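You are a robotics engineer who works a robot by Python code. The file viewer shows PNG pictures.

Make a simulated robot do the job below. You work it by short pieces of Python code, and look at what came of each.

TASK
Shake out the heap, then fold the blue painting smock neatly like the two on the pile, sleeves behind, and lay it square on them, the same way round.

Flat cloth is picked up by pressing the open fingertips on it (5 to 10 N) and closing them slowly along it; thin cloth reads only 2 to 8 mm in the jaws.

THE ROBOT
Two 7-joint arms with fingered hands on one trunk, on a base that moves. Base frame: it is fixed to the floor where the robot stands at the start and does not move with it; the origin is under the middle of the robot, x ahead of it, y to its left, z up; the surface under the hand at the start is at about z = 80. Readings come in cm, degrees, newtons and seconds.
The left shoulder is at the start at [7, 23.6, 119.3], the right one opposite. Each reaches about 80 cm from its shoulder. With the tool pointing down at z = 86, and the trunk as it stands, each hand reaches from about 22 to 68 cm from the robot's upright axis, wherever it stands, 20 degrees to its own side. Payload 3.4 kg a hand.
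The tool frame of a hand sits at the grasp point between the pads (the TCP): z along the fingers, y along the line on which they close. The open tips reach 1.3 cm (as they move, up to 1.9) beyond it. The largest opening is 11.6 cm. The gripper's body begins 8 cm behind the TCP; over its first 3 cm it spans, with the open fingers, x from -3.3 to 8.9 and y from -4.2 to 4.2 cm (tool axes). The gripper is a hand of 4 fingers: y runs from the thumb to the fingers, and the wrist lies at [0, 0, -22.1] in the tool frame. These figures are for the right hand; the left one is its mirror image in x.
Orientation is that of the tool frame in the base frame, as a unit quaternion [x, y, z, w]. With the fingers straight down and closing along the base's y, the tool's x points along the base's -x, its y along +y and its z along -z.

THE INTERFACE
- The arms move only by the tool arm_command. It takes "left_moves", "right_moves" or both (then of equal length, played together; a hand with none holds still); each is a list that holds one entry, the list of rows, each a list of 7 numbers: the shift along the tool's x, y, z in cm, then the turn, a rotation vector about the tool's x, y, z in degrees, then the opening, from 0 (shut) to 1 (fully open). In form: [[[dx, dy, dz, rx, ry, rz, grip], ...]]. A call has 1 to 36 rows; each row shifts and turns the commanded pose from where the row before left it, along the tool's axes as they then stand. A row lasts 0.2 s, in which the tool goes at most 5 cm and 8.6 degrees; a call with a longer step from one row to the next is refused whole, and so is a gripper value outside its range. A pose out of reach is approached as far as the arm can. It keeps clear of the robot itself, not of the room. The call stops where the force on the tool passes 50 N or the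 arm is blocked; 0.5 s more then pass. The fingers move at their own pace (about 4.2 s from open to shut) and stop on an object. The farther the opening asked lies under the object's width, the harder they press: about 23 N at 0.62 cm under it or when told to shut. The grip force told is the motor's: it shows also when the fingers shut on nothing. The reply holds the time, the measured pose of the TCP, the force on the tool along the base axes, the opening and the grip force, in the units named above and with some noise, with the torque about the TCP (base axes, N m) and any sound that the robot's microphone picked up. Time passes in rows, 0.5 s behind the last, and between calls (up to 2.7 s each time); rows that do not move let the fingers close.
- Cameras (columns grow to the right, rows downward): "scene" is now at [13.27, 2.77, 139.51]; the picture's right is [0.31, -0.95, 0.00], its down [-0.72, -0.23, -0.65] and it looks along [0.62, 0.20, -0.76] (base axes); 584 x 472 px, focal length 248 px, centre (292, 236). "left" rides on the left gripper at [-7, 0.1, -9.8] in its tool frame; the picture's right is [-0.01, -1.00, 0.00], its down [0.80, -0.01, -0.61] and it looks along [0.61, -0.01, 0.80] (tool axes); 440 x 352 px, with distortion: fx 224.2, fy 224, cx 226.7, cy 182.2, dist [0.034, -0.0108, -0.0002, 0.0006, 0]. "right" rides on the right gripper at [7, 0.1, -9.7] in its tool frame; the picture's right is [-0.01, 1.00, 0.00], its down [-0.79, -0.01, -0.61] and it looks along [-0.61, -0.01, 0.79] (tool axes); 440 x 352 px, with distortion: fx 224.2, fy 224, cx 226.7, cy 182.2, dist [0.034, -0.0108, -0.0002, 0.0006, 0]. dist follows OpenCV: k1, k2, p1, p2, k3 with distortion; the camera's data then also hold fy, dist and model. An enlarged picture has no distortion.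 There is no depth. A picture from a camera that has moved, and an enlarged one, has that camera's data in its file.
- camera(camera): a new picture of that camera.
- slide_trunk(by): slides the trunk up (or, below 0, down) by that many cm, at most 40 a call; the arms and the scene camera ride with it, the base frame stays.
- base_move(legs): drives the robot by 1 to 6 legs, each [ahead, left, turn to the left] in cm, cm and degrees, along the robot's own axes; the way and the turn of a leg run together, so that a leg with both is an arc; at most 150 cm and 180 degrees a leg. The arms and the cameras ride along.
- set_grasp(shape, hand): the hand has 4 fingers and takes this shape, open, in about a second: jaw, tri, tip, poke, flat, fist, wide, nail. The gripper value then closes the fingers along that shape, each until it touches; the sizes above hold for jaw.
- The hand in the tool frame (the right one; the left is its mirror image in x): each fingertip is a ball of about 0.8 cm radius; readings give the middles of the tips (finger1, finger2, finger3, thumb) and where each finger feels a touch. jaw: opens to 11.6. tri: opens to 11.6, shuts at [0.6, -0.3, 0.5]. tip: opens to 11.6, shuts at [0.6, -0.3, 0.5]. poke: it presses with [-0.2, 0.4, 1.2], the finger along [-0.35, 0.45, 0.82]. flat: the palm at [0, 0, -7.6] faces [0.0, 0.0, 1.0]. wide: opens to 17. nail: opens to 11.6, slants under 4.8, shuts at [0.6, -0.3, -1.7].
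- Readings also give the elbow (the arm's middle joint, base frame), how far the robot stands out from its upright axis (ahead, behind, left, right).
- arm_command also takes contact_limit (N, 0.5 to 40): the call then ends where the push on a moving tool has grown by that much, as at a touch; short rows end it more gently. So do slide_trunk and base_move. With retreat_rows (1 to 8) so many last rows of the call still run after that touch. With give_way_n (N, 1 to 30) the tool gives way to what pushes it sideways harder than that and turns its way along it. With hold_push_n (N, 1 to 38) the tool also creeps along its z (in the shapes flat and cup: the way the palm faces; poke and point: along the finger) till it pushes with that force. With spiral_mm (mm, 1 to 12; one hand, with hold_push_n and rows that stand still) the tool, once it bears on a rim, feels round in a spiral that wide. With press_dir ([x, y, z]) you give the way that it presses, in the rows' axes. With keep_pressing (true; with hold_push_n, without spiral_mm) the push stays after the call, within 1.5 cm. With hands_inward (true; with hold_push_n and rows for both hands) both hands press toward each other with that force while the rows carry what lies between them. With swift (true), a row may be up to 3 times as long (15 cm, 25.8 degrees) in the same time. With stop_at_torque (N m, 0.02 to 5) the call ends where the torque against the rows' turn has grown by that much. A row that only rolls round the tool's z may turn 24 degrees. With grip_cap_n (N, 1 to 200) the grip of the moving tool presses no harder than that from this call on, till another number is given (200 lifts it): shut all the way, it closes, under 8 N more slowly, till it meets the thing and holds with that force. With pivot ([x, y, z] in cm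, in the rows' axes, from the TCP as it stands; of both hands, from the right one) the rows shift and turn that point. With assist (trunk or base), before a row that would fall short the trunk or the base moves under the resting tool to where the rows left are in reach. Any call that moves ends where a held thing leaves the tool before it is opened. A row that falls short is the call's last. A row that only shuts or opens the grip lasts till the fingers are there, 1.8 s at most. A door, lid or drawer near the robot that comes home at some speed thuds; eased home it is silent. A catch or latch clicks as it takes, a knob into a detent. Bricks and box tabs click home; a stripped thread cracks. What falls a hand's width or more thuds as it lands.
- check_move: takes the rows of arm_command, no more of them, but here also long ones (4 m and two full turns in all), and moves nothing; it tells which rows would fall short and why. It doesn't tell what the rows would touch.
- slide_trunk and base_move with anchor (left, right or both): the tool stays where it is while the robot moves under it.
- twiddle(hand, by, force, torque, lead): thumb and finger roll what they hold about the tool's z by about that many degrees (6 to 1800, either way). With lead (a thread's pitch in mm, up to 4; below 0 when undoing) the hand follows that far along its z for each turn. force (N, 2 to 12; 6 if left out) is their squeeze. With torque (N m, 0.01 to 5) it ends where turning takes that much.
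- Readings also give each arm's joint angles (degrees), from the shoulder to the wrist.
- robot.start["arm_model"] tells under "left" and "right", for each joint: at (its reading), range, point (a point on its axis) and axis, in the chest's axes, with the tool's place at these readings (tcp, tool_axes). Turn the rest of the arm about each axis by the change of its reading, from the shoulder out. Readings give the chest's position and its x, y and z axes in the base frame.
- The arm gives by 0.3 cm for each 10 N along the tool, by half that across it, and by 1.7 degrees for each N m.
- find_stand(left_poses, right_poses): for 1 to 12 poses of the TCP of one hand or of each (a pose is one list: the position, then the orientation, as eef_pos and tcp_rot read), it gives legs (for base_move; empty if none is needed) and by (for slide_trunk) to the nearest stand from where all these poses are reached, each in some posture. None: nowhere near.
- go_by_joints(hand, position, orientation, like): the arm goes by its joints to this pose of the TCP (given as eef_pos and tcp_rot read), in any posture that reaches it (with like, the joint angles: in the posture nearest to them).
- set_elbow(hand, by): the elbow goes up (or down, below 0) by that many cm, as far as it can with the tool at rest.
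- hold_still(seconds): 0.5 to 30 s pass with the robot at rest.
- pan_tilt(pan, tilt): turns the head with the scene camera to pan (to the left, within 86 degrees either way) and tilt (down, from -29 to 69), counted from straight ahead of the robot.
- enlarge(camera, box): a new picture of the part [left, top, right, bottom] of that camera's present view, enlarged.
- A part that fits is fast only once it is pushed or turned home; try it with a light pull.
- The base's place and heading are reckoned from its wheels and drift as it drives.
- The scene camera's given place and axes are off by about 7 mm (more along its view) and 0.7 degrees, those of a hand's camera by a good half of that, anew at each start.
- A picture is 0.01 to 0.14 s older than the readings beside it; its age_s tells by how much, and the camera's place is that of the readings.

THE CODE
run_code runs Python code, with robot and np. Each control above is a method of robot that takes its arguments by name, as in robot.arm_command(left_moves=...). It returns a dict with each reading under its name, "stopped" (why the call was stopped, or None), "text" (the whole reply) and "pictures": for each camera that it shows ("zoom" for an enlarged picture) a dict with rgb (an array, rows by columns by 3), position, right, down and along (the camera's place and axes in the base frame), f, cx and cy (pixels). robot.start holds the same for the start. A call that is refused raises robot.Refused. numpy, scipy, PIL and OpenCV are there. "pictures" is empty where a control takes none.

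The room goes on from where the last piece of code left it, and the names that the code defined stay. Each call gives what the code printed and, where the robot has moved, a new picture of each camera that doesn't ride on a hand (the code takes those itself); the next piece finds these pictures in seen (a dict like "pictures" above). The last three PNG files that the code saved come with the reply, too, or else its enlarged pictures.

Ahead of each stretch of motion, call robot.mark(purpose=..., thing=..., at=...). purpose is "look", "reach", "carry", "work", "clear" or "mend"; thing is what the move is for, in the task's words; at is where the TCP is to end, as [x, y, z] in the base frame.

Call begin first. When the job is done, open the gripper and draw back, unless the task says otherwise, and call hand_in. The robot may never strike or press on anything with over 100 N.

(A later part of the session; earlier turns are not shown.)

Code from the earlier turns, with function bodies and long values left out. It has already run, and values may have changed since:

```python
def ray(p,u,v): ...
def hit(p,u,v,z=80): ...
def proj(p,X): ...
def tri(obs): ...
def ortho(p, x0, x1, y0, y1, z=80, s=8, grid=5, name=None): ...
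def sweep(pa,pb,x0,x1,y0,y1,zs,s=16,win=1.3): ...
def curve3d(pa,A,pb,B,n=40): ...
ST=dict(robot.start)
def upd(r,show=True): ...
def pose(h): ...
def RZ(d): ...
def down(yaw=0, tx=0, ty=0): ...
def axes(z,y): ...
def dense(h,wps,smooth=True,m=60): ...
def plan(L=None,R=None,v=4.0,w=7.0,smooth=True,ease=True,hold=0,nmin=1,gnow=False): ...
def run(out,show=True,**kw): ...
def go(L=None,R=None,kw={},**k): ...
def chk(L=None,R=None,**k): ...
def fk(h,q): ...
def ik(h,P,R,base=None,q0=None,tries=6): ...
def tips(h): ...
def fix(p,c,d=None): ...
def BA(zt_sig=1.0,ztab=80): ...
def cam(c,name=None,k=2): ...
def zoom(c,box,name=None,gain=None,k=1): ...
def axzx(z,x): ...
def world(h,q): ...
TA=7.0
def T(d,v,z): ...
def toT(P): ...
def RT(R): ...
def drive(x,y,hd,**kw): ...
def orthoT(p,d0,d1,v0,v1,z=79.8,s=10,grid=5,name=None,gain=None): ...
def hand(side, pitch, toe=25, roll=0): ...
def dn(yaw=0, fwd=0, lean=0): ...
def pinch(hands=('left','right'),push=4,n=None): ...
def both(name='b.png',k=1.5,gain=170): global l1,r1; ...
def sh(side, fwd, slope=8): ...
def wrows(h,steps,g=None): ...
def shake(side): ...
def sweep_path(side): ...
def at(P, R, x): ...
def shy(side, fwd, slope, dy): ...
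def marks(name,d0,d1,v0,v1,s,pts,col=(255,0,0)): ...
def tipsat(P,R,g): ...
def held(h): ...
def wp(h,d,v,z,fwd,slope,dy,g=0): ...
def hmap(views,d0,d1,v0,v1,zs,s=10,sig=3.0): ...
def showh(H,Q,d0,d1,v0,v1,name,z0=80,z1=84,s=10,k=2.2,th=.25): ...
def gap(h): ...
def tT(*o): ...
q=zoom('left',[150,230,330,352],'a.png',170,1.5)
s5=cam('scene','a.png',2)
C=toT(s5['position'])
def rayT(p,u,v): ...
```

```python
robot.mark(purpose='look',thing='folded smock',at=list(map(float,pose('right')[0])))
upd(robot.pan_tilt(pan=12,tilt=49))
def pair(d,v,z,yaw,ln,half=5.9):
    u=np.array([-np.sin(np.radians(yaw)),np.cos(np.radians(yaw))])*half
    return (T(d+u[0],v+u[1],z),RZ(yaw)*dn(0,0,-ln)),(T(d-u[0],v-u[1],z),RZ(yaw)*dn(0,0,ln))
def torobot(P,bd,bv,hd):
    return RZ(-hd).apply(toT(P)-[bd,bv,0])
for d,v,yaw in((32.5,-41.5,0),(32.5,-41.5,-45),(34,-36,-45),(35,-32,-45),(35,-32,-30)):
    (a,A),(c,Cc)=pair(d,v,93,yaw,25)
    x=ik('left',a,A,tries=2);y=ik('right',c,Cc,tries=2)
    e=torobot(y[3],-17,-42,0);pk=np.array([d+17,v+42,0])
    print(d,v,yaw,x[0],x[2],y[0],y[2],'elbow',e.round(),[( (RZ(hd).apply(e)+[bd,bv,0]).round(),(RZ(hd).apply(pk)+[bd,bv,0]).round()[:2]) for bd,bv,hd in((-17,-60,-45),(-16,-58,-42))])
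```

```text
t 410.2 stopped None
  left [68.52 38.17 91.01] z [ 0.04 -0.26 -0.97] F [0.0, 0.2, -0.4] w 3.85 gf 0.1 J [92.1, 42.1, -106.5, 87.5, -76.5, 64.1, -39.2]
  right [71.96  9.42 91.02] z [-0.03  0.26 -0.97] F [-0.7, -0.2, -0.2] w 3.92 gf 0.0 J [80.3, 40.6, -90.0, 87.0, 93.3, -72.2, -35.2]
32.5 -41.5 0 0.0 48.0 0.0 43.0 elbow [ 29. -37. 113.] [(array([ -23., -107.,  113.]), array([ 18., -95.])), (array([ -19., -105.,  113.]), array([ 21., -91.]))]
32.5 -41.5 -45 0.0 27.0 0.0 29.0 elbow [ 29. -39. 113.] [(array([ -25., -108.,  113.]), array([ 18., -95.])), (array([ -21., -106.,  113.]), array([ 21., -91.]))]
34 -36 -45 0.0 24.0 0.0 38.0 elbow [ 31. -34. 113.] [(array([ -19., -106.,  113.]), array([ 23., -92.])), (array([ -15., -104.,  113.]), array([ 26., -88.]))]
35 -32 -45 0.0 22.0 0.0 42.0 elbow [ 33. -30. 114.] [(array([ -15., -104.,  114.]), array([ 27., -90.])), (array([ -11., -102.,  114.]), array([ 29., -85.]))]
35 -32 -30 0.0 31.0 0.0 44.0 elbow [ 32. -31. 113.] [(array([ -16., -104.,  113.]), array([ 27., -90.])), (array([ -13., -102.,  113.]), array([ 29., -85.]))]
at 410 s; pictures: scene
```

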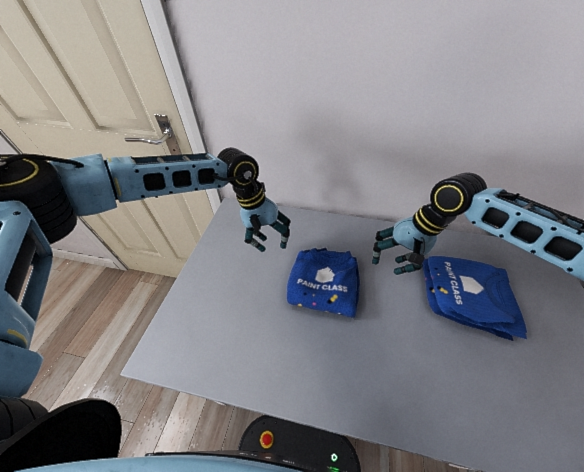

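```python
for st in((-17,-47,-15),(-17,-47,-20),(-16,-50,-15),(-16,-50,-20),(-16,-53,-12),(-16,-46,-25)):
    b=(*T(st[0],st[1],0)[:2],7+st[2],120.4);out=[]
    for z,ln,half in((82,22,7.5),(82,28,5.9),(93,25,5.9)):
        (a,A),(c,Cc)=pair(32.5,-41.5,z,0,ln,half)
        x=ik('left',a,A,base=b,tries=2);y=ik('right',c,Cc,base=b,tries=2);out.append('%.1f/%d %.1f/%d j4 %d'%(x[0],x[2],y[0],y[2],y[1][3]))
    e=torobot(y[3],*st);pk=torobot(T(32.5,-41.5,93),*st)
    print(st,' | '.join(out),[( (RZ(hd).apply(e)+[bd,bv,0]).round()[:2],(RZ(hd).apply(pk)+[bd,bv,0]).round()[:2]) for bd,bv,hd in((-16,-59,-44),)])
for st in((-16,-59,-44),(-16,-58,-42),(-16,-60,-40)):
    b=(*T(st[0],st[1],0)[:2],7+st[2],120.4);out=[]
    for z,ln,half in((93,25,5.9),(88,25,5.9),(88,18,8),(93,12,10)):
        (a,A),(c,Cc)=pair(34,-79,z,-92,ln,half)
        x=ik('left',a,A,base=b,tries=2);y=ik('right',c,Cc,base=b,tries=2);out.append('%.1f/%d j4 %d, %.1f/%d'%(x[0],x[2],x[1][3],y[0],y[2]))
    print(st,' | '.join(out))
```

```text
(-17, -47, -15) 0.0/43 0.0/21 j4 53 | 0.0/44 0.0/21 j4 51 | 0.0/34 0.0/25 j4 64 [(array([ -8., -98.]), array([ 30., -78.]))]
(-17, -47, -20) 0.0/38 0.0/10 j4 40 | 0.0/40 0.0/10 j4 38 | 0.0/29 0.0/16 j4 54 [(array([ -5., -94.]), array([ 31., -74.]))]
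(-16, -50, -15) 0.0/41 0.0/18 j4 53 | 0.0/42 0.0/18 j4 52 | 0.0/31 0.0/22 j4 64 [(array([ -6., -97.]), array([ 31., -75.]))]
(-16, -50, -20) 0.0/37 0.0/7 j4 40 | 0.0/38 0.0/7 j4 39 | 0.0/27 0.0/12 j4 55 [(array([ -3., -93.]), array([ 32., -71.]))]
(-16, -53, -12) 0.0/44 0.0/18 j4 53 | 0.0/46 0.0/18 j4 52 | 0.0/35 0.0/21 j4 65 [(array([ -6., -96.]), array([ 31., -75.]))]
(-16, -46, -25) 0.0/32 0.0/3 j4 33 | 0.0/34 0.0/3 j4 31 | 0.0/23 0.0/10 j4 50 [(array([ -3., -91.]), array([ 31., -71.]))]
(-16, -59, -44) 0.0/20 j4 45, 0.0/21 | 0.0/23 j4 39, 0.0/20 | 0.0/27 j4 43, 0.0/20 | 0.0/27 j4 50, 0.0/20
(-16, -58, -42) 0.0/18 j4 34, 0.0/25 | 0.0/20 j4 23, 0.0/24 | 0.0/25 j4 31, 0.0/24 | 0.0/25 j4 41, 0.0/24
(-16, -60, -40) 0.0/19 j4 38, 0.0/25 | 0.0/21 j4 29, 0.0/24 | 0.0/26 j4 35, 0.0/24 | 0.0/26 j4 44, 0.0/24
at 410 s; pictures: none, as the robot has not moved
```

```python
robot.mark(purpose='reach',thing='folded smock',at=list(map(float,pose('right')[0])))
drive(*T(-17,-47,0)[:2],7-14,anchor='both')
s1=zoom('scene',[215,195,365,345],'a.png',170,2);orthoT(s1,16,46,-56,-26,83,30,1,'b.png',170)
both('c.png')
print(toT(pose('left')[0]),toT(pose('right')[0]),ST['chest position'])
```

```text
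t 413.1 stopped None
  left [68.59 38.07 90.94] z [ 0.04 -0.26 -0.97] F [-0.5, -0.1, -0.6] w 3.89 gf 0.1 J [95.2, 74.9, -109.8, 103.4, -80.4, 65.0, -41.7]
  right [71.95  9.28 90.98] z [-0.03  0.25 -0.97] F [-0.2, -0.7, -0.4] w 3.92 gf 0.0 J [81.1, 8.0, -91.1, 62.8, 94.7, -74.1, -40.6]
[18.95, 11.94, -7.0]
[ 35.01 -26.59  90.94] [ 34.84 -55.58  90.98] [19.56, 11.65, 120.39]
at 413 s; pictures: scene, a.png, b.png, c.png
```

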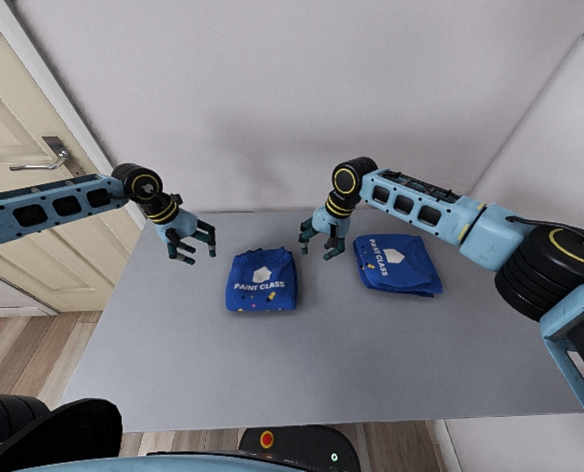

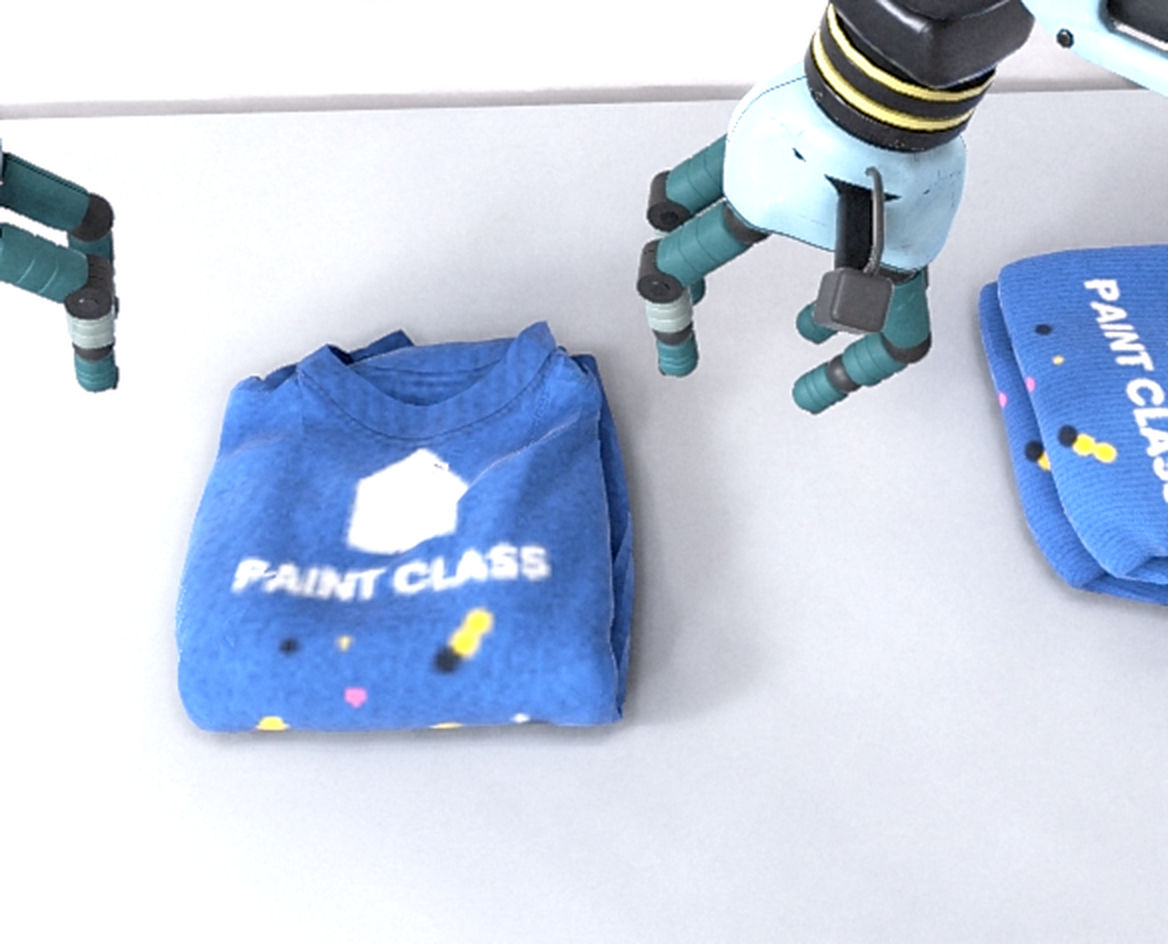

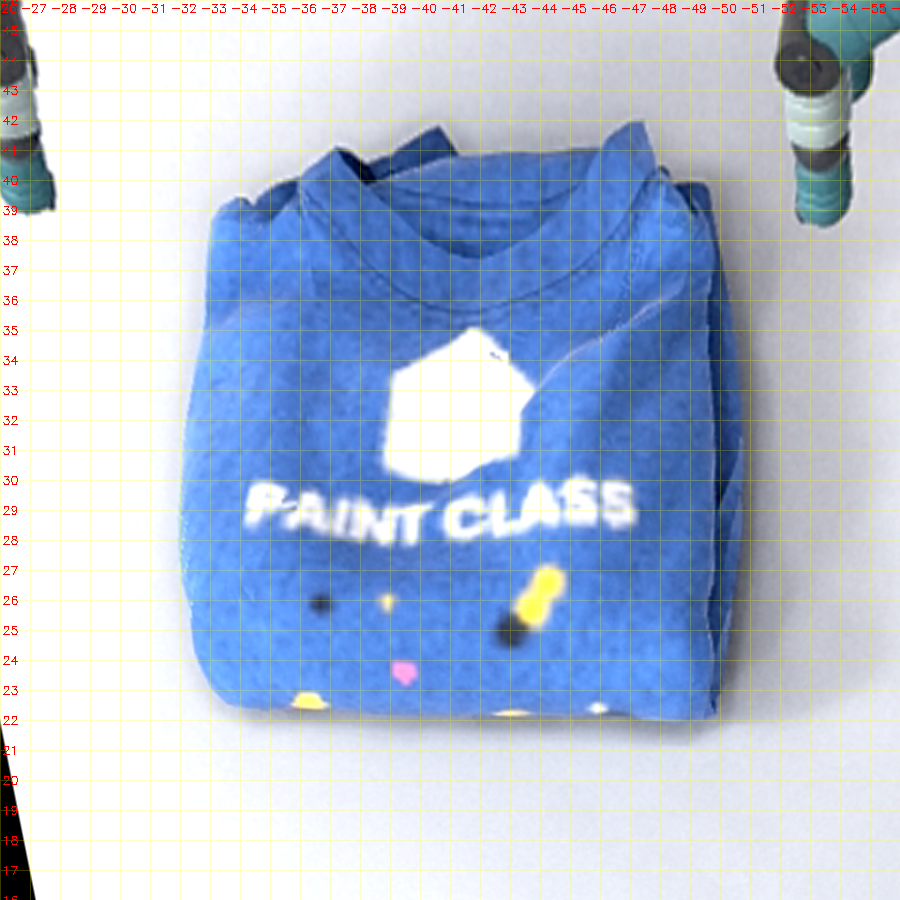

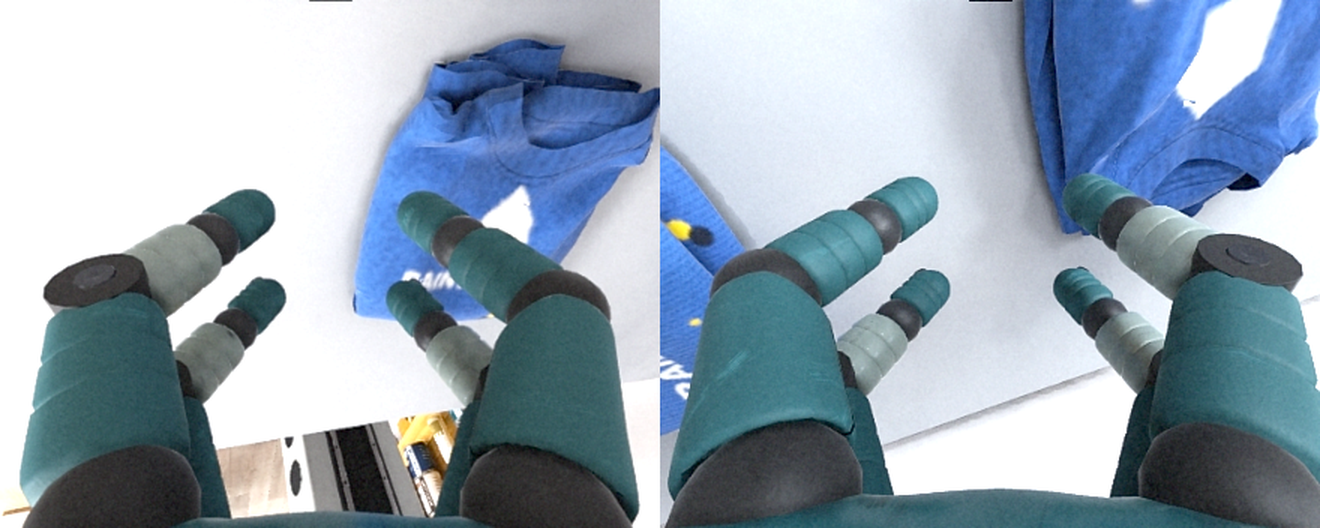

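```python
print(ST['left_fingertips'],ST['right_fingertips'])
def balls(d,vi,zi,vo,zo,g=None,tz=.5):
    s=np.hypot(vi-vo,zi-zo);ln=np.degrees(np.arctan2(zi-zo,abs(vi-vo)))*(-1 if vo>vi else 1)
    R=dn(0,0,ln);P=T(d,(vi+vo)/2,(zi+zo)/2)-R.apply([0,0,tz])
    return (P,R,float(np.clip((s-1.6)/11.6,0,1)) if g is None else g)
robot.mark(purpose='reach',thing='folded smock',at=list(map(float,T(32.5,-33.8,82.6))))
o=plan(L=[balls(32.8,-36.4,87.2,-29.9,85.0),balls(32.5,-37.0,83.25,-30.6,80.95)],R=[balls(32.8,-46.8,87.2,-52.9,85.0),balls(32.5,-46.4,83.25,-52.1,80.95)],v=2.2,w=5)
t_=robot.check_move(left_moves=[o['left']],right_moves=[o['right']])['text'];print(t_)
if 'every row is in reach' in t_: run(o)
for h in('left','right'):print(np.round([toT(p) for p in tips(h)],1))
s1=zoom('scene',[215,195,365,345],'a.png',170,2)
both('c.png')
```

```text
[[-1.94, 2.81, 0.52], [1.89, 2.8, 0.5], [1.92, -2.82, 0.48], [-1.89, -2.8, 0.44]] [[1.88, 2.8, 0.51], [-1.9, 2.83, 0.53], [-1.94, -2.8, 0.35], [1.73, -2.79, 0.5]]
every row is in reach
left fingertips at the last pose, as now bent (base frame): [[68.5, 33.4, 81.2], [64.7, 32.9, 81.2], [65.4, 27.7, 83.1], [69.2, 28.1, 83.1]]
right fingertips at the last pose, as now bent (base frame): [[66.6, 17.5, 83.2], [70.4, 18.0, 83.2], [71.0, 12.8, 81.2], [67.3, 12.4, 81.1]]
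t 416.1 stopped None
  left [66.98 30.67 82.66] z [ 0.04 -0.33 -0.94] F [-0.3, 0.9, -0.1] w 5.22 gf 0.1 J [83.0, 65.0, -111.6, 102.6, -84.9, 48.5, -43.9]
  right [68.81 14.93 82.63] z [-0.04  0.37 -0.93] F [-0.1, -0.5, 0.1] w 4.57 gf 0.1 J [69.4, 3.4, -91.4, 59.7, 90.5, -62.6, -51.5]
[[ 34.4 -30.7  81.1]
 [ 30.6 -30.7  81.1]
 [ 30.6 -37.1  83.3]
 [ 34.4 -37.1  83.3]]
[[ 30.5 -46.5  83.3]
 [ 34.4 -46.7  83.4]
 [ 34.3 -52.3  81.1]
 [ 30.6 -52.3  81. ]]
at 416 s; pictures: scene, a.png, c.png
```

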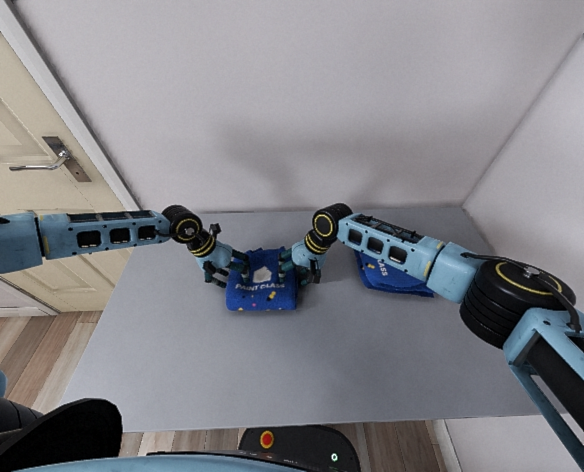

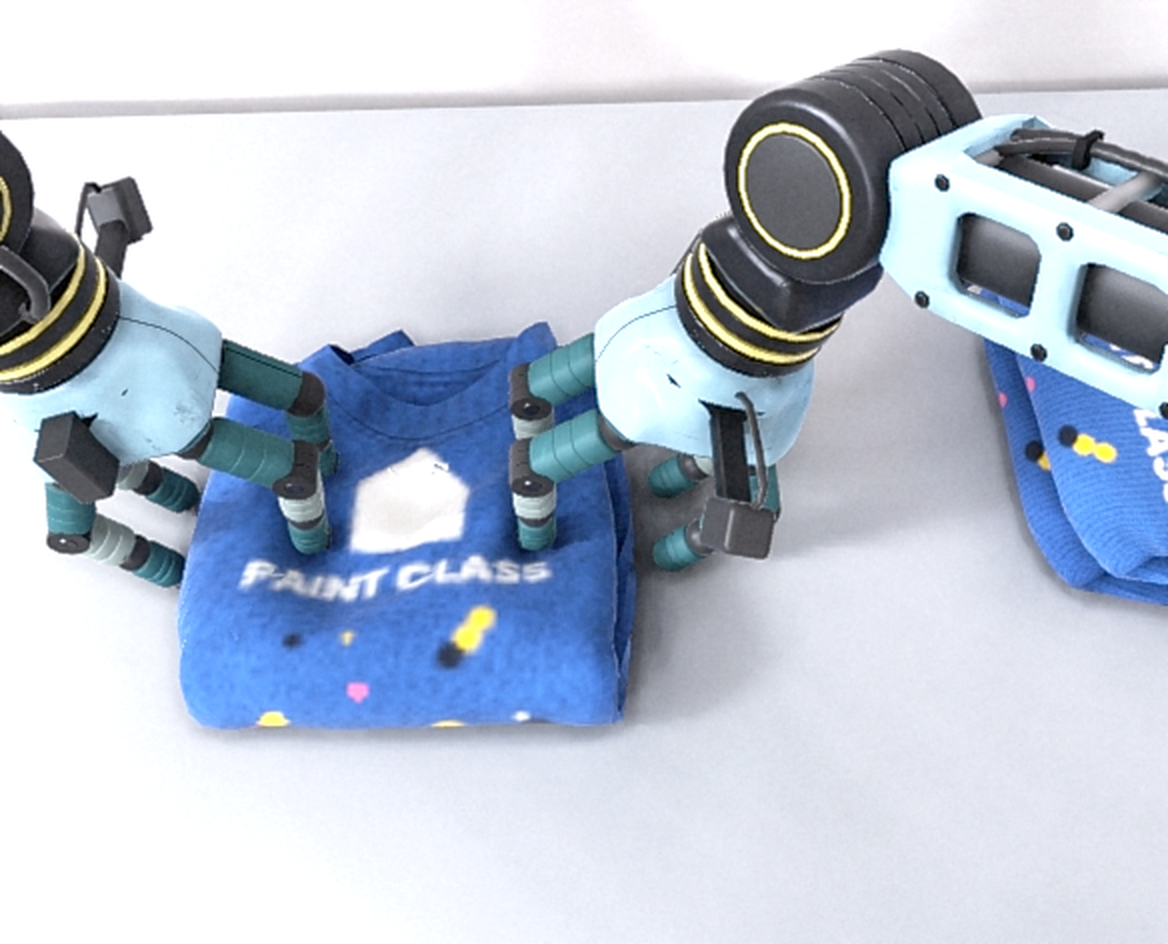

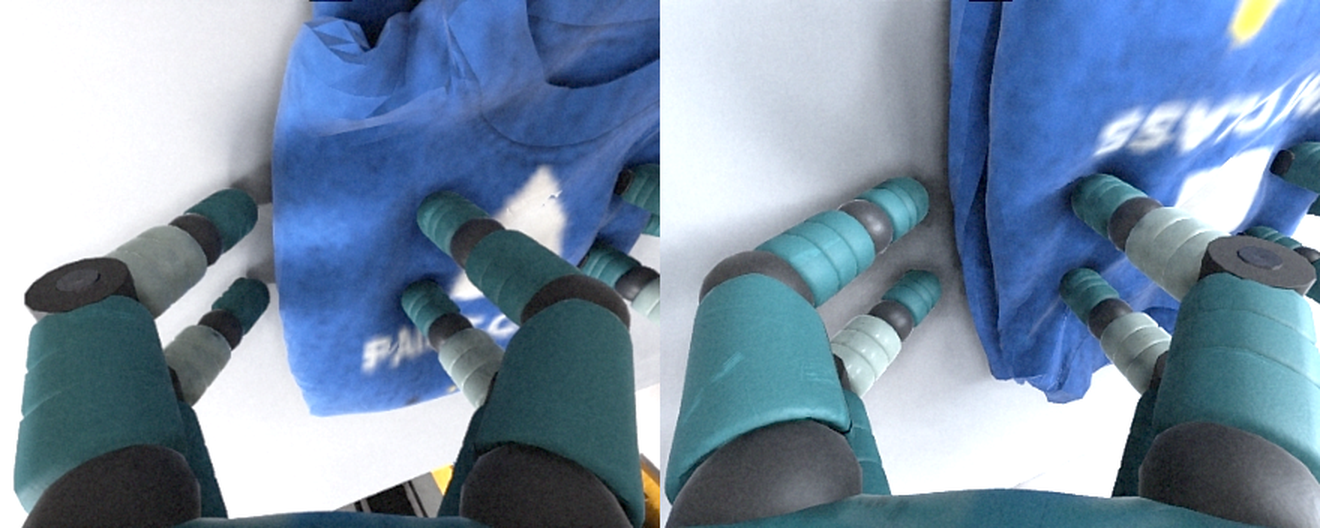

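```python
o=plan(L=[balls(32.5,-37.0,83.0,-31.5,80.72),balls(32.5,-37.1,82.6,-33.0,80.72),balls(32.5,-37.2,82.4,-34.3,80.72)],
       R=[balls(32.5,-46.4,83.0,-51.4,80.72),balls(32.5,-46.3,82.6,-50.2,80.72),balls(32.5,-46.2,82.4,-49.1,80.72)],v=1,w=3,nmin=10,ease=False)
t_=robot.check_move(left_moves=[o['left']],right_moves=[o['right']])['text'];print(t_)
if 'every row is in reach' in t_: run(o)
for h in('left','right'):print(np.round([toT(p) for p in tips(h)],1))
s1=zoom('scene',[215,195,365,345],'a.png',170,2)
both('c.png')
```

```text
every row is in reach
left fingertips at the last pose, as now bent (base frame): [[68.7, 31.8, 79.9], [64.9, 31.4, 79.8], [65.6, 25.6, 83.3], [69.4, 26.0, 83.3]]
right fingertips at the last pose, as now bent (base frame): [[66.5, 19.3, 83.1], [70.2, 19.7, 83.1], [70.9, 14.5, 80.1], [67.2, 14.0, 80.0]]
t 418.9 stopped None
  left [67.11 28.99 82.1 ] z [ 0.06 -0.5  -0.86] F [0.0, 1.7, 1.1] w 1.4 gf 1.2 J [76.3, 66.6, -107.8, 99.8, -72.5, 40.6, -58.0]
  right [68.74 16.57 82.05] z [-0.07  0.5  -0.86] F [0.3, -1.5, 0.9] w 1.4 gf 1.9 J [65.9, 3.1, -88.7, 55.9, 96.3, -58.9, -59.8]
[[ 34.3 -34.7  81.3]
 [ 30.5 -34.5  81.2]
 [ 30.6 -36.6  82.4]
 [ 34.3 -36.7  82.4]]
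[[ 30.6 -46.9  82.3]
 [ 34.4 -46.8  82.3]
 [ 34.4 -48.7  81.2]
 [ 30.8 -48.9  81. ]]
at 419 s; pictures: scene, a.png, c.png
```

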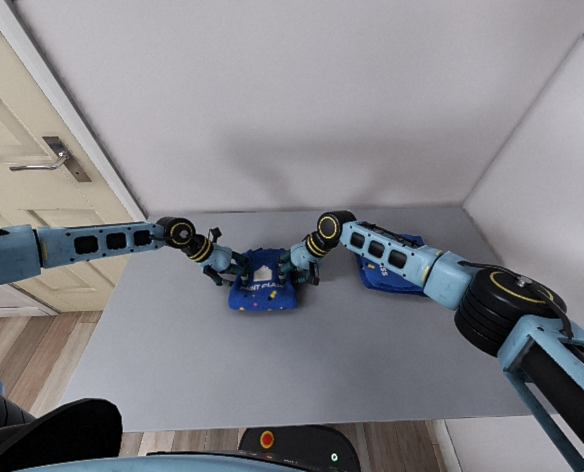

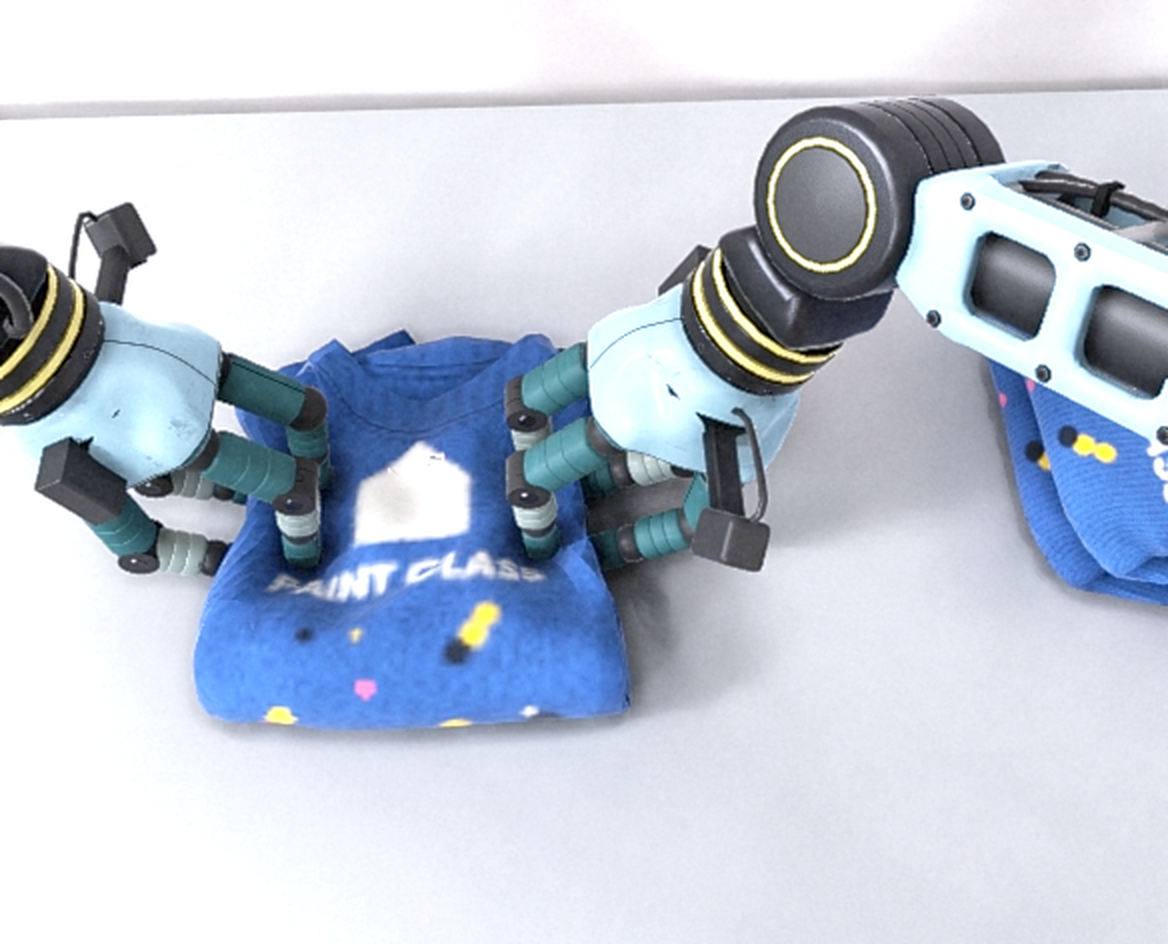

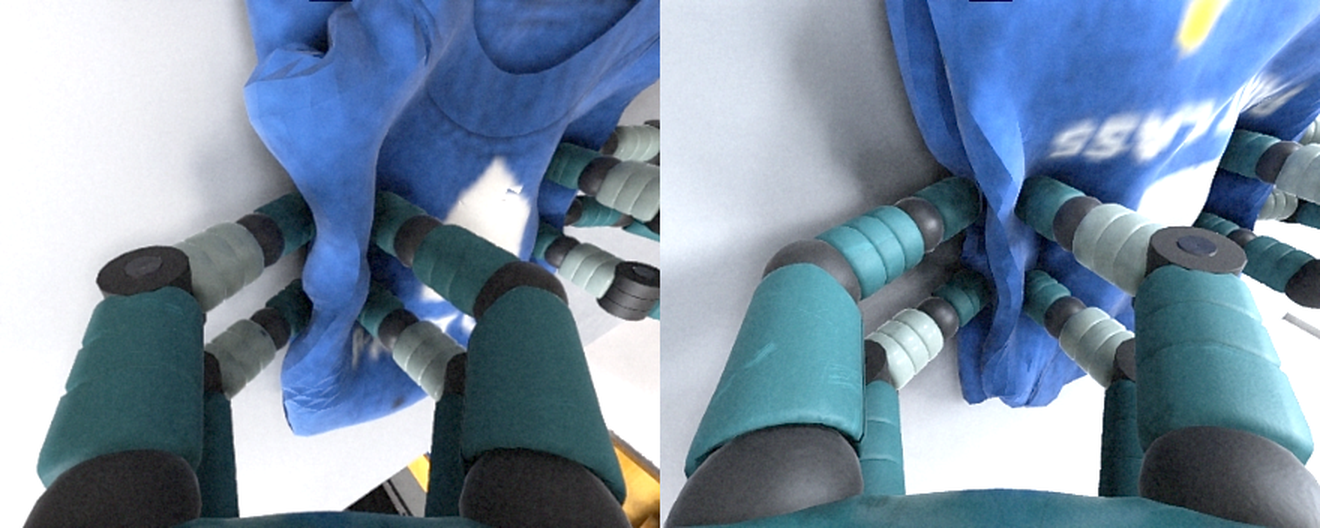

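```python
o=plan(L=[(pose('left')[0]+[0,0,-.15],pose('left')[1],0)],R=[(pose('right')[0]+[0,0,-.15],pose('right')[1],0)],v=1,w=3,nmin=3,ease=False,hold=1)
run(o);print(gap('left'),gap('right'))
robot.mark(purpose='carry',thing='folded smock',at=list(map(float,T(32.5,-35.3,85.5))))
o=plan(L=[(T(32.5,-35.2,85.5),dn(0,0,-32),0)],R=[(T(32.5,-48.2,85.5),dn(0,0,32),0)],v=1,w=3)
t_=robot.check_move(left_moves=[o['left']],right_moves=[o['right']])['text'];print(t_)
if 'every row is in reach' in t_: run(o)
print(gap('left'),gap('right'))
s1=zoom('scene',[215,195,365,345],'a.png',170,2)
both('c.png')
```

```text
t 420.4 stopped None
  left [67.13 28.94 81.94] z [ 0.06 -0.5  -0.86] F [-0.1, 1.2, 2.0] w 1.19 gf 23.3 J [76.1, 66.4, -107.8, 99.5, -72.4, 40.3, -58.2]
  right [68.68 16.65 82.  ] z [-0.07  0.5  -0.86] F [0.6, -1.0, 2.6] w 0.94 gf 22.9 J [65.8, 3.1, -88.7, 55.9, 96.3, -58.8, -59.7]
(np.float64(1.72), np.float64(1.9)) (np.float64(1.86), np.float64(2.01))
every row is in reach
left fingertips at the last pose, as now bent (base frame): [[69.0, 30.0, 84.8], [65.2, 29.7, 84.6], [65.4, 28.1, 85.6], [69.1, 28.5, 85.7]]
right fingertips at the last pose, as now bent (base frame): [[66.8, 17.0, 85.6], [70.5, 17.6, 85.5], [70.7, 16.0, 84.7], [67.0, 15.4, 84.6]]
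t 422.1 stopped None
  left [67.12 29.22 85.35] z [ 0.07 -0.52 -0.85] F [-0.2, 0.4, -0.8] w 1.19 gf 22.3 J [78.8, 70.4, -105.6, 103.6, -71.8, 43.9, -57.3]
  right [68.79 16.35 85.35] z [-0.07  0.52 -0.85] F [0.0, -0.4, -1.6] w 0.9 gf 23.2 J [67.9, 6.6, -86.6, 62.1, 96.7, -60.6, -56.6]
(np.float64(1.72), np.float64(1.9)) (np.float64(1.86), np.float64(2.01))
at 424 s; pictures: scene, a.png, c.png
```

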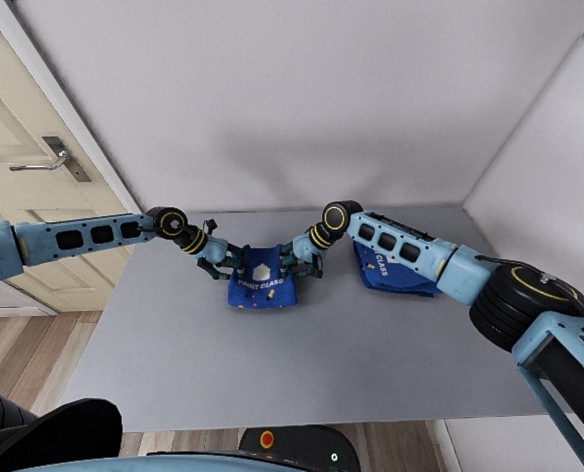

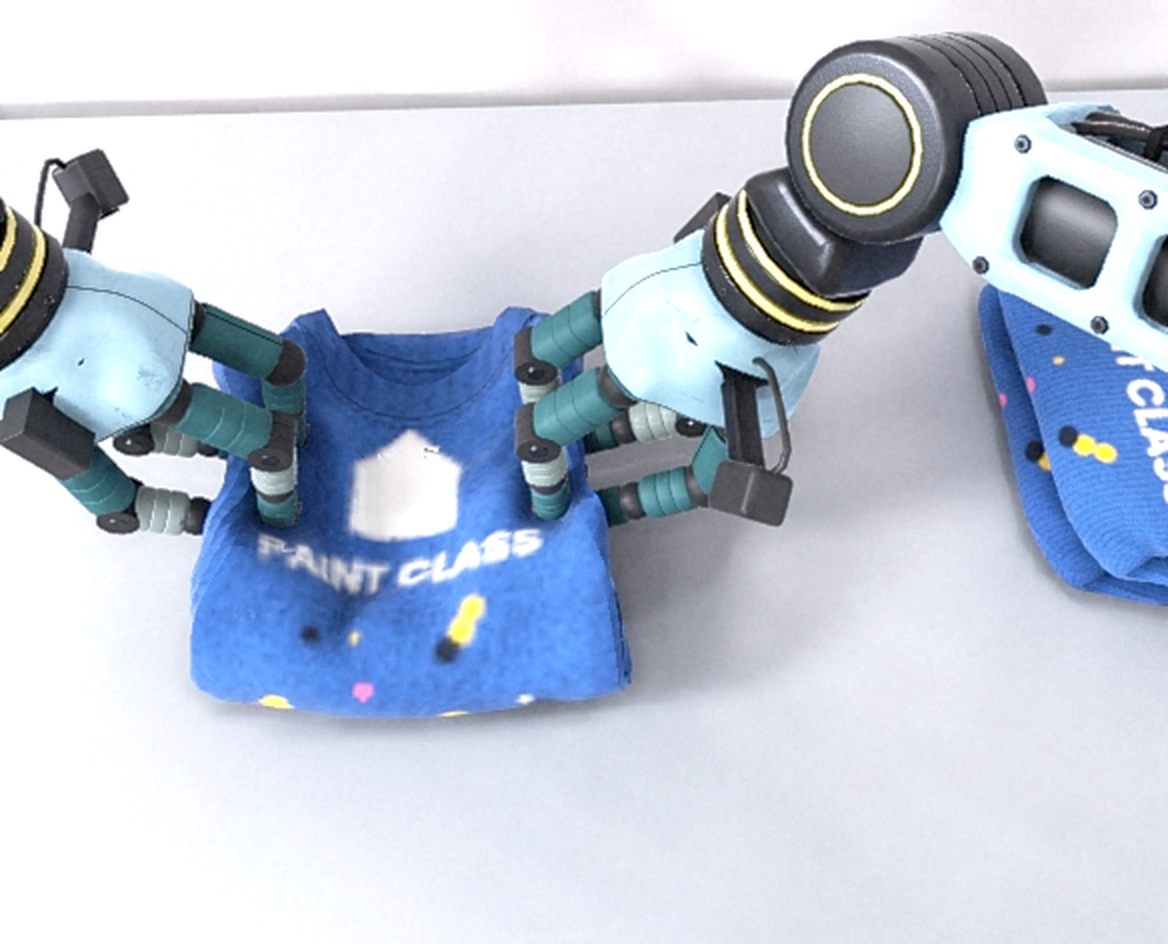

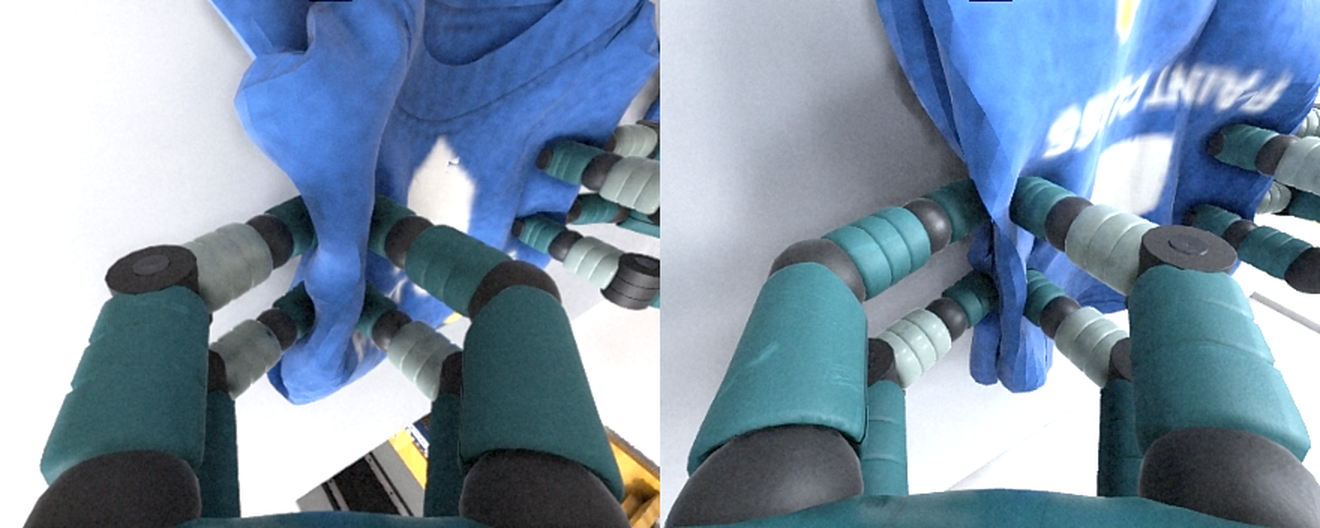

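```python
zl0=zoom('left',[80,0,300,176],'a.png',170,1.5)
o=plan(L=[(T(32.5,-35.1,89.3),dn(0,0,-32),0)],R=[(T(32.5,-48.3,89.3),dn(0,0,32),0)],v=1.2,w=3)
t_=robot.check_move(left_moves=[o['left']],right_moves=[o['right']])['text'];print(t_)
if 'every row is in reach' in t_: run(o)
print(gap('left'),gap('right'))
s1=zoom('scene',[215,195,365,345],'b.png',170,2)
both('c.png')
```

```text
every row is in reach
left fingertips at the last pose, as now bent (base frame): [[69.0, 30.1, 88.8], [65.2, 29.8, 88.6], [65.4, 28.2, 89.6], [69.2, 28.6, 89.6]]
right fingertips at the last pose, as now bent (base frame): [[66.7, 16.9, 89.5], [70.4, 17.5, 89.5], [70.6, 15.9, 88.6], [67.0, 15.3, 88.5]]
t 425.4 stopped None
  left [67.21 29.27 89.38] z [ 0.06 -0.53 -0.85] F [-0.2, 0.5, -1.3] w 1.19 gf 22.9 J [85.4, 73.2, -106.2, 107.2, -70.5, 48.5, -54.4]
  right [68.68 16.21 89.28] z [-0.06  0.53 -0.85] F [0.0, -0.1, -1.5] w 0.9 gf 23.1 J [72.1, 9.6, -86.3, 68.5, 98.2, -62.0, -52.5]
(np.float64(1.72), np.float64(1.9)) (np.float64(1.86), np.float64(2.01))
at 426 s; pictures: scene, a.png, b.png, c.png
```

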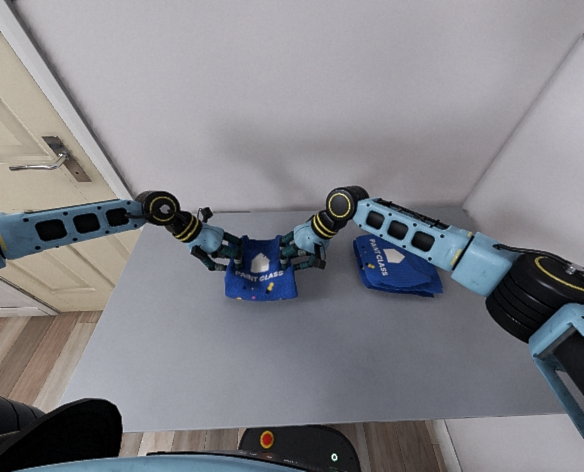

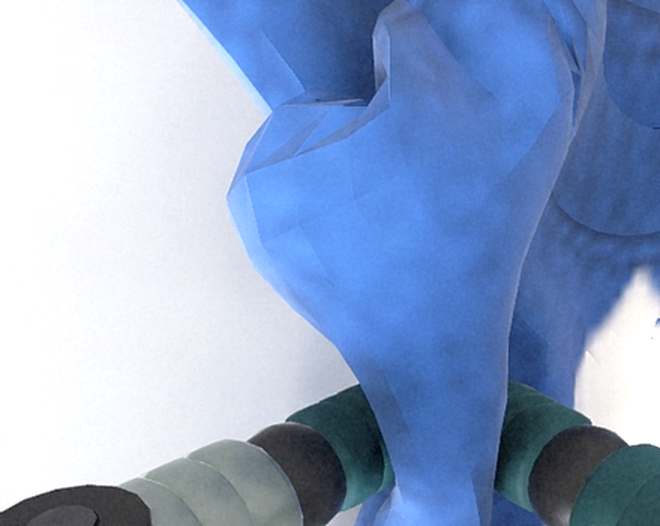

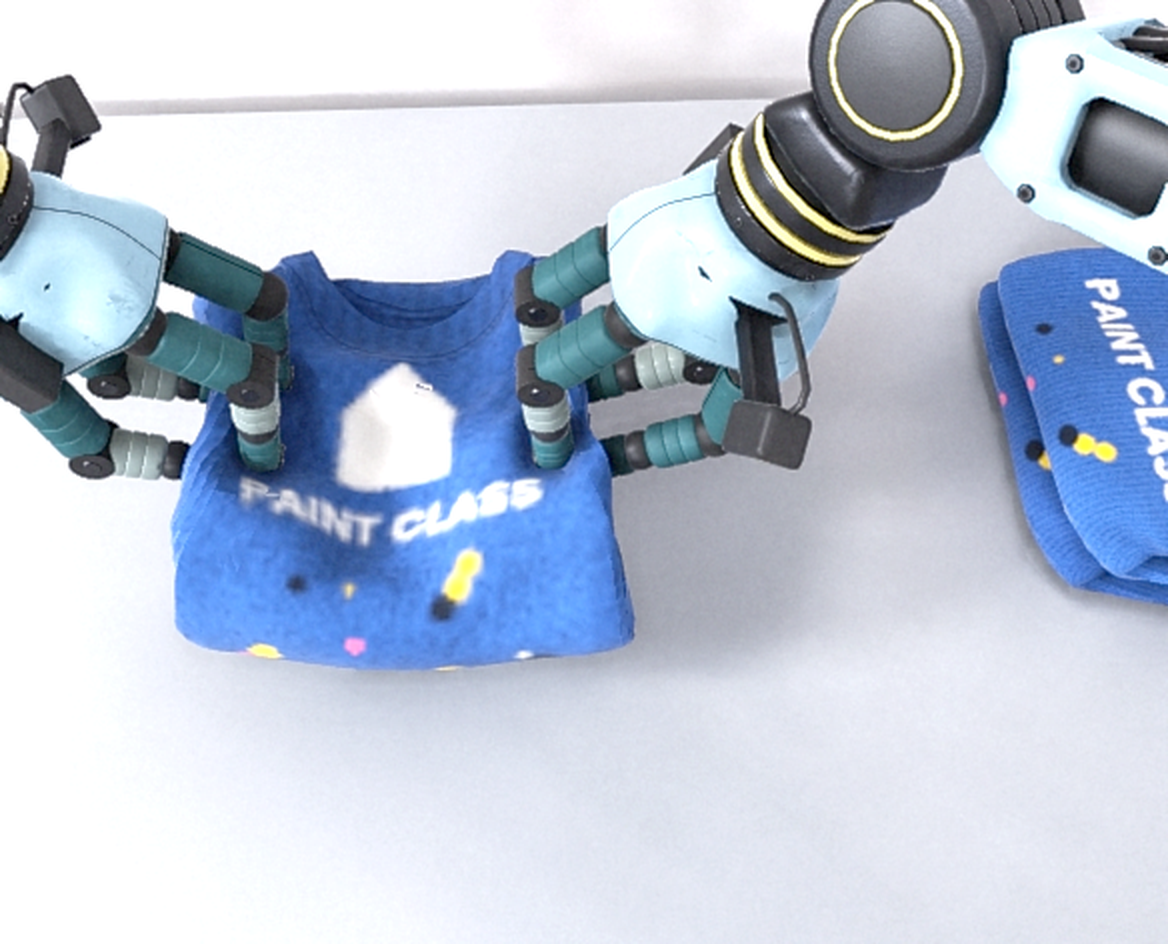

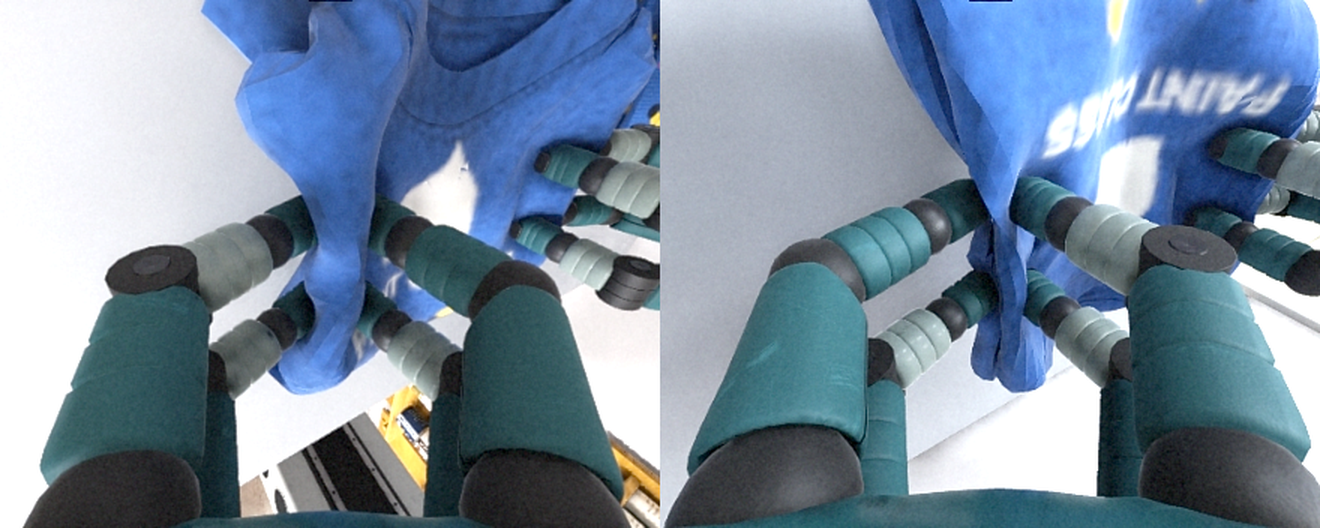

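```python
robot.mark(purpose='carry',thing='folded smock',at=list(map(float,T(35,-75,95.5))))
o=plan(L=[(T(32.5,-35.1,95.5),dn(0,0,-30),0)],R=[(T(32.5,-48.3,95.5),dn(0,0,30),0)],v=2,w=3)
t_=robot.check_move(left_moves=[o['left']],right_moves=[o['right']])['text'];print(t_)
if 'every row is in reach' in t_:
    run(o)
    print(toT(ST['right_elbow']),torobot(ST['right_elbow'],-17,-47,-14),RZ(-44).apply(torobot(ST['right_elbow'],-17,-47,-14))+[-16,-59.5,0])
    e=RZ(-44).apply(torobot(ST['right_elbow'],-17,-47,-14))+[-16,-59.5,0]
    if e[1]>-100: drive(*T(-16,-59.5,0)[:2],7-44)
print(gap('left'),gap('right'),toT(pose('left')[0]),toT(pose('right')[0]))
both('c.png')
```

```text
every row is in reach
left fingertips at the last pose, as now bent (base frame): [[68.9, 30.2, 94.9], [65.1, 29.8, 94.7], [65.3, 28.2, 95.7], [69.1, 28.6, 95.7]]
right fingertips at the last pose, as now bent (base frame): [[66.8, 16.9, 95.7], [70.5, 17.5, 95.7], [70.7, 15.9, 94.9], [67.1, 15.3, 94.8]]
t 427.4 stopped None
  left [67.04 29.38 95.5 ] z [ 0.06 -0.5  -0.87] F [-0.2, 0.1, -0.9] w 1.19 gf 22.8 J [91.5, 75.8, -101.6, 111.5, -71.3, 58.6, -47.9]
  right [68.78 16.23 95.51] z [-0.07  0.49 -0.87] F [-0.3, 0.0, -1.3] w 0.9 gf 23.1 J [78.4, 9.3, -83.4, 71.0, 99.2, -69.5, -47.0]
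[  9.56 -79.66 115.2 ] [ 33.68 -25.26 115.2 ] [  -9.33 -101.07  115.2 ]
(np.float64(1.72), np.float64(1.9)) (np.float64(1.86), np.float64(2.01)) [ 32.41 -35.03  95.5 ] [ 32.54 -48.3   95.51]
at 428 s; pictures: scene, c.png
```

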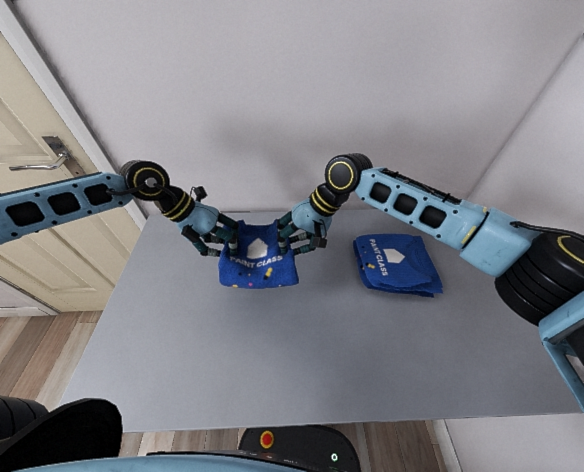

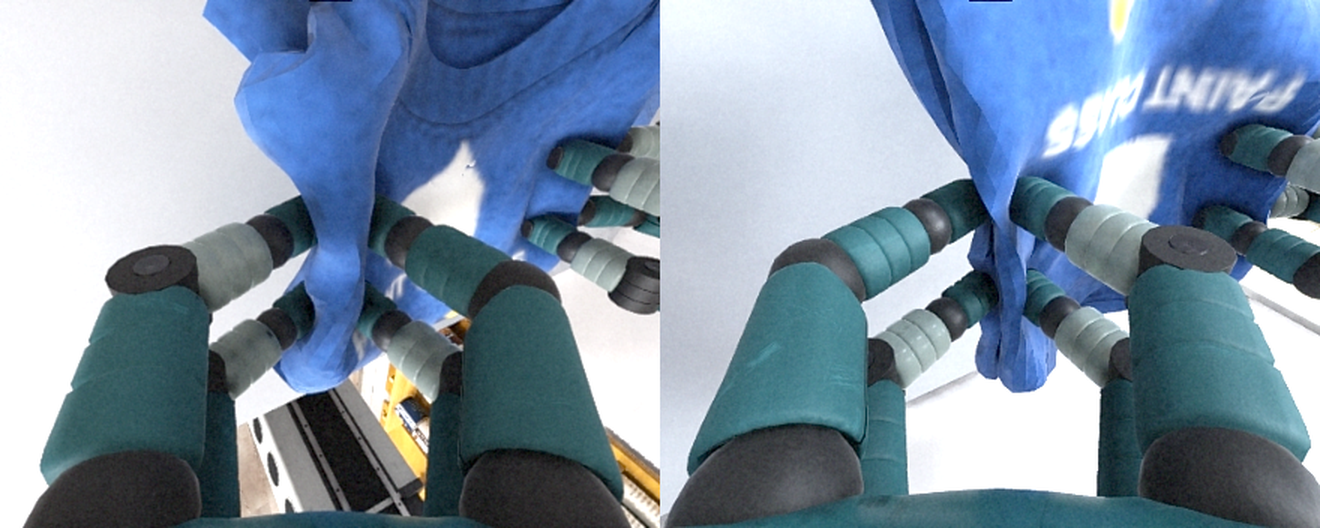

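```python
s6=zoom('scene',[335,205,465,325],'a.png',170,2);orthoT(s6,19,49,-93,-63,85.0,30,1,'b.png',170)
S0=(-17,-47,-14);S1=(-16,-59.5,-44)
pk=torobot(T(33.7,-78.9,95.5),*S1);pn=RZ(S0[2]).apply(pk)+[S0[0],S0[1],0];yn=-91.3-S1[2]+S0[2];print(pn,yn)
L=[];R=[]
for f in np.linspace(0,1,7)[1:]:
    a,c=pair(32.5+(pn[0]-32.5)*f,-41.7+(pn[1]+41.7)*f,95.5,yn*f,30-5*f,6.6);L.append((*a,0));R.append((*c,0))
o=plan(L=L,R=R,v=2,w=4)
t_=robot.check_move(left_moves=[o['left']],right_moves=[o['right']])['text'];print(t_,len(o['left']))
if 'every row is in reach' in t_: run(o)
print(gap('left'),gap('right'),RZ(-44).apply(torobot(ST['right_elbow'],*S0))+[-16,-59.5,0])
both('c.png')
```

```text
[ 35.74 -38.95  95.5 ] -61.3
every row is in reach
left fingertips at the last pose, as now bent (base frame): [[77.8, 28.6, 95.0], [75.7, 31.7, 94.8], [74.3, 30.7, 95.6], [76.5, 27.6, 95.7]]
right fingertips at the last pose, as now bent (base frame): [[65.1, 24.1, 95.6], [67.4, 21.1, 95.6], [66.1, 20.1, 94.9], [63.8, 23.0, 94.8]] 18
t 431.6 stopped None
  left [76.3  29.72 95.52] z [-0.34 -0.25 -0.91] F [0.6, 0.8, -1.1] w 1.19 gf 23.4 J [89.6, 34.9, -99.4, 51.5, -63.1, 94.8, -121.6]
  right [65.47 22.   95.55] z [ 0.34  0.25 -0.91] F [-1.2, 0.1, -1.1] w 0.9 gf 23.0 J [85.9, 0.0, -94.2, 89.2, 66.4, -68.9, 51.2]
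(np.float64(1.72), np.float64(1.9)) (np.float64(1.77), np.float64(1.91)) [ -6.04 -98.03 118.2 ]
at 433 s; pictures: scene, a.png, b.png, c.png
```

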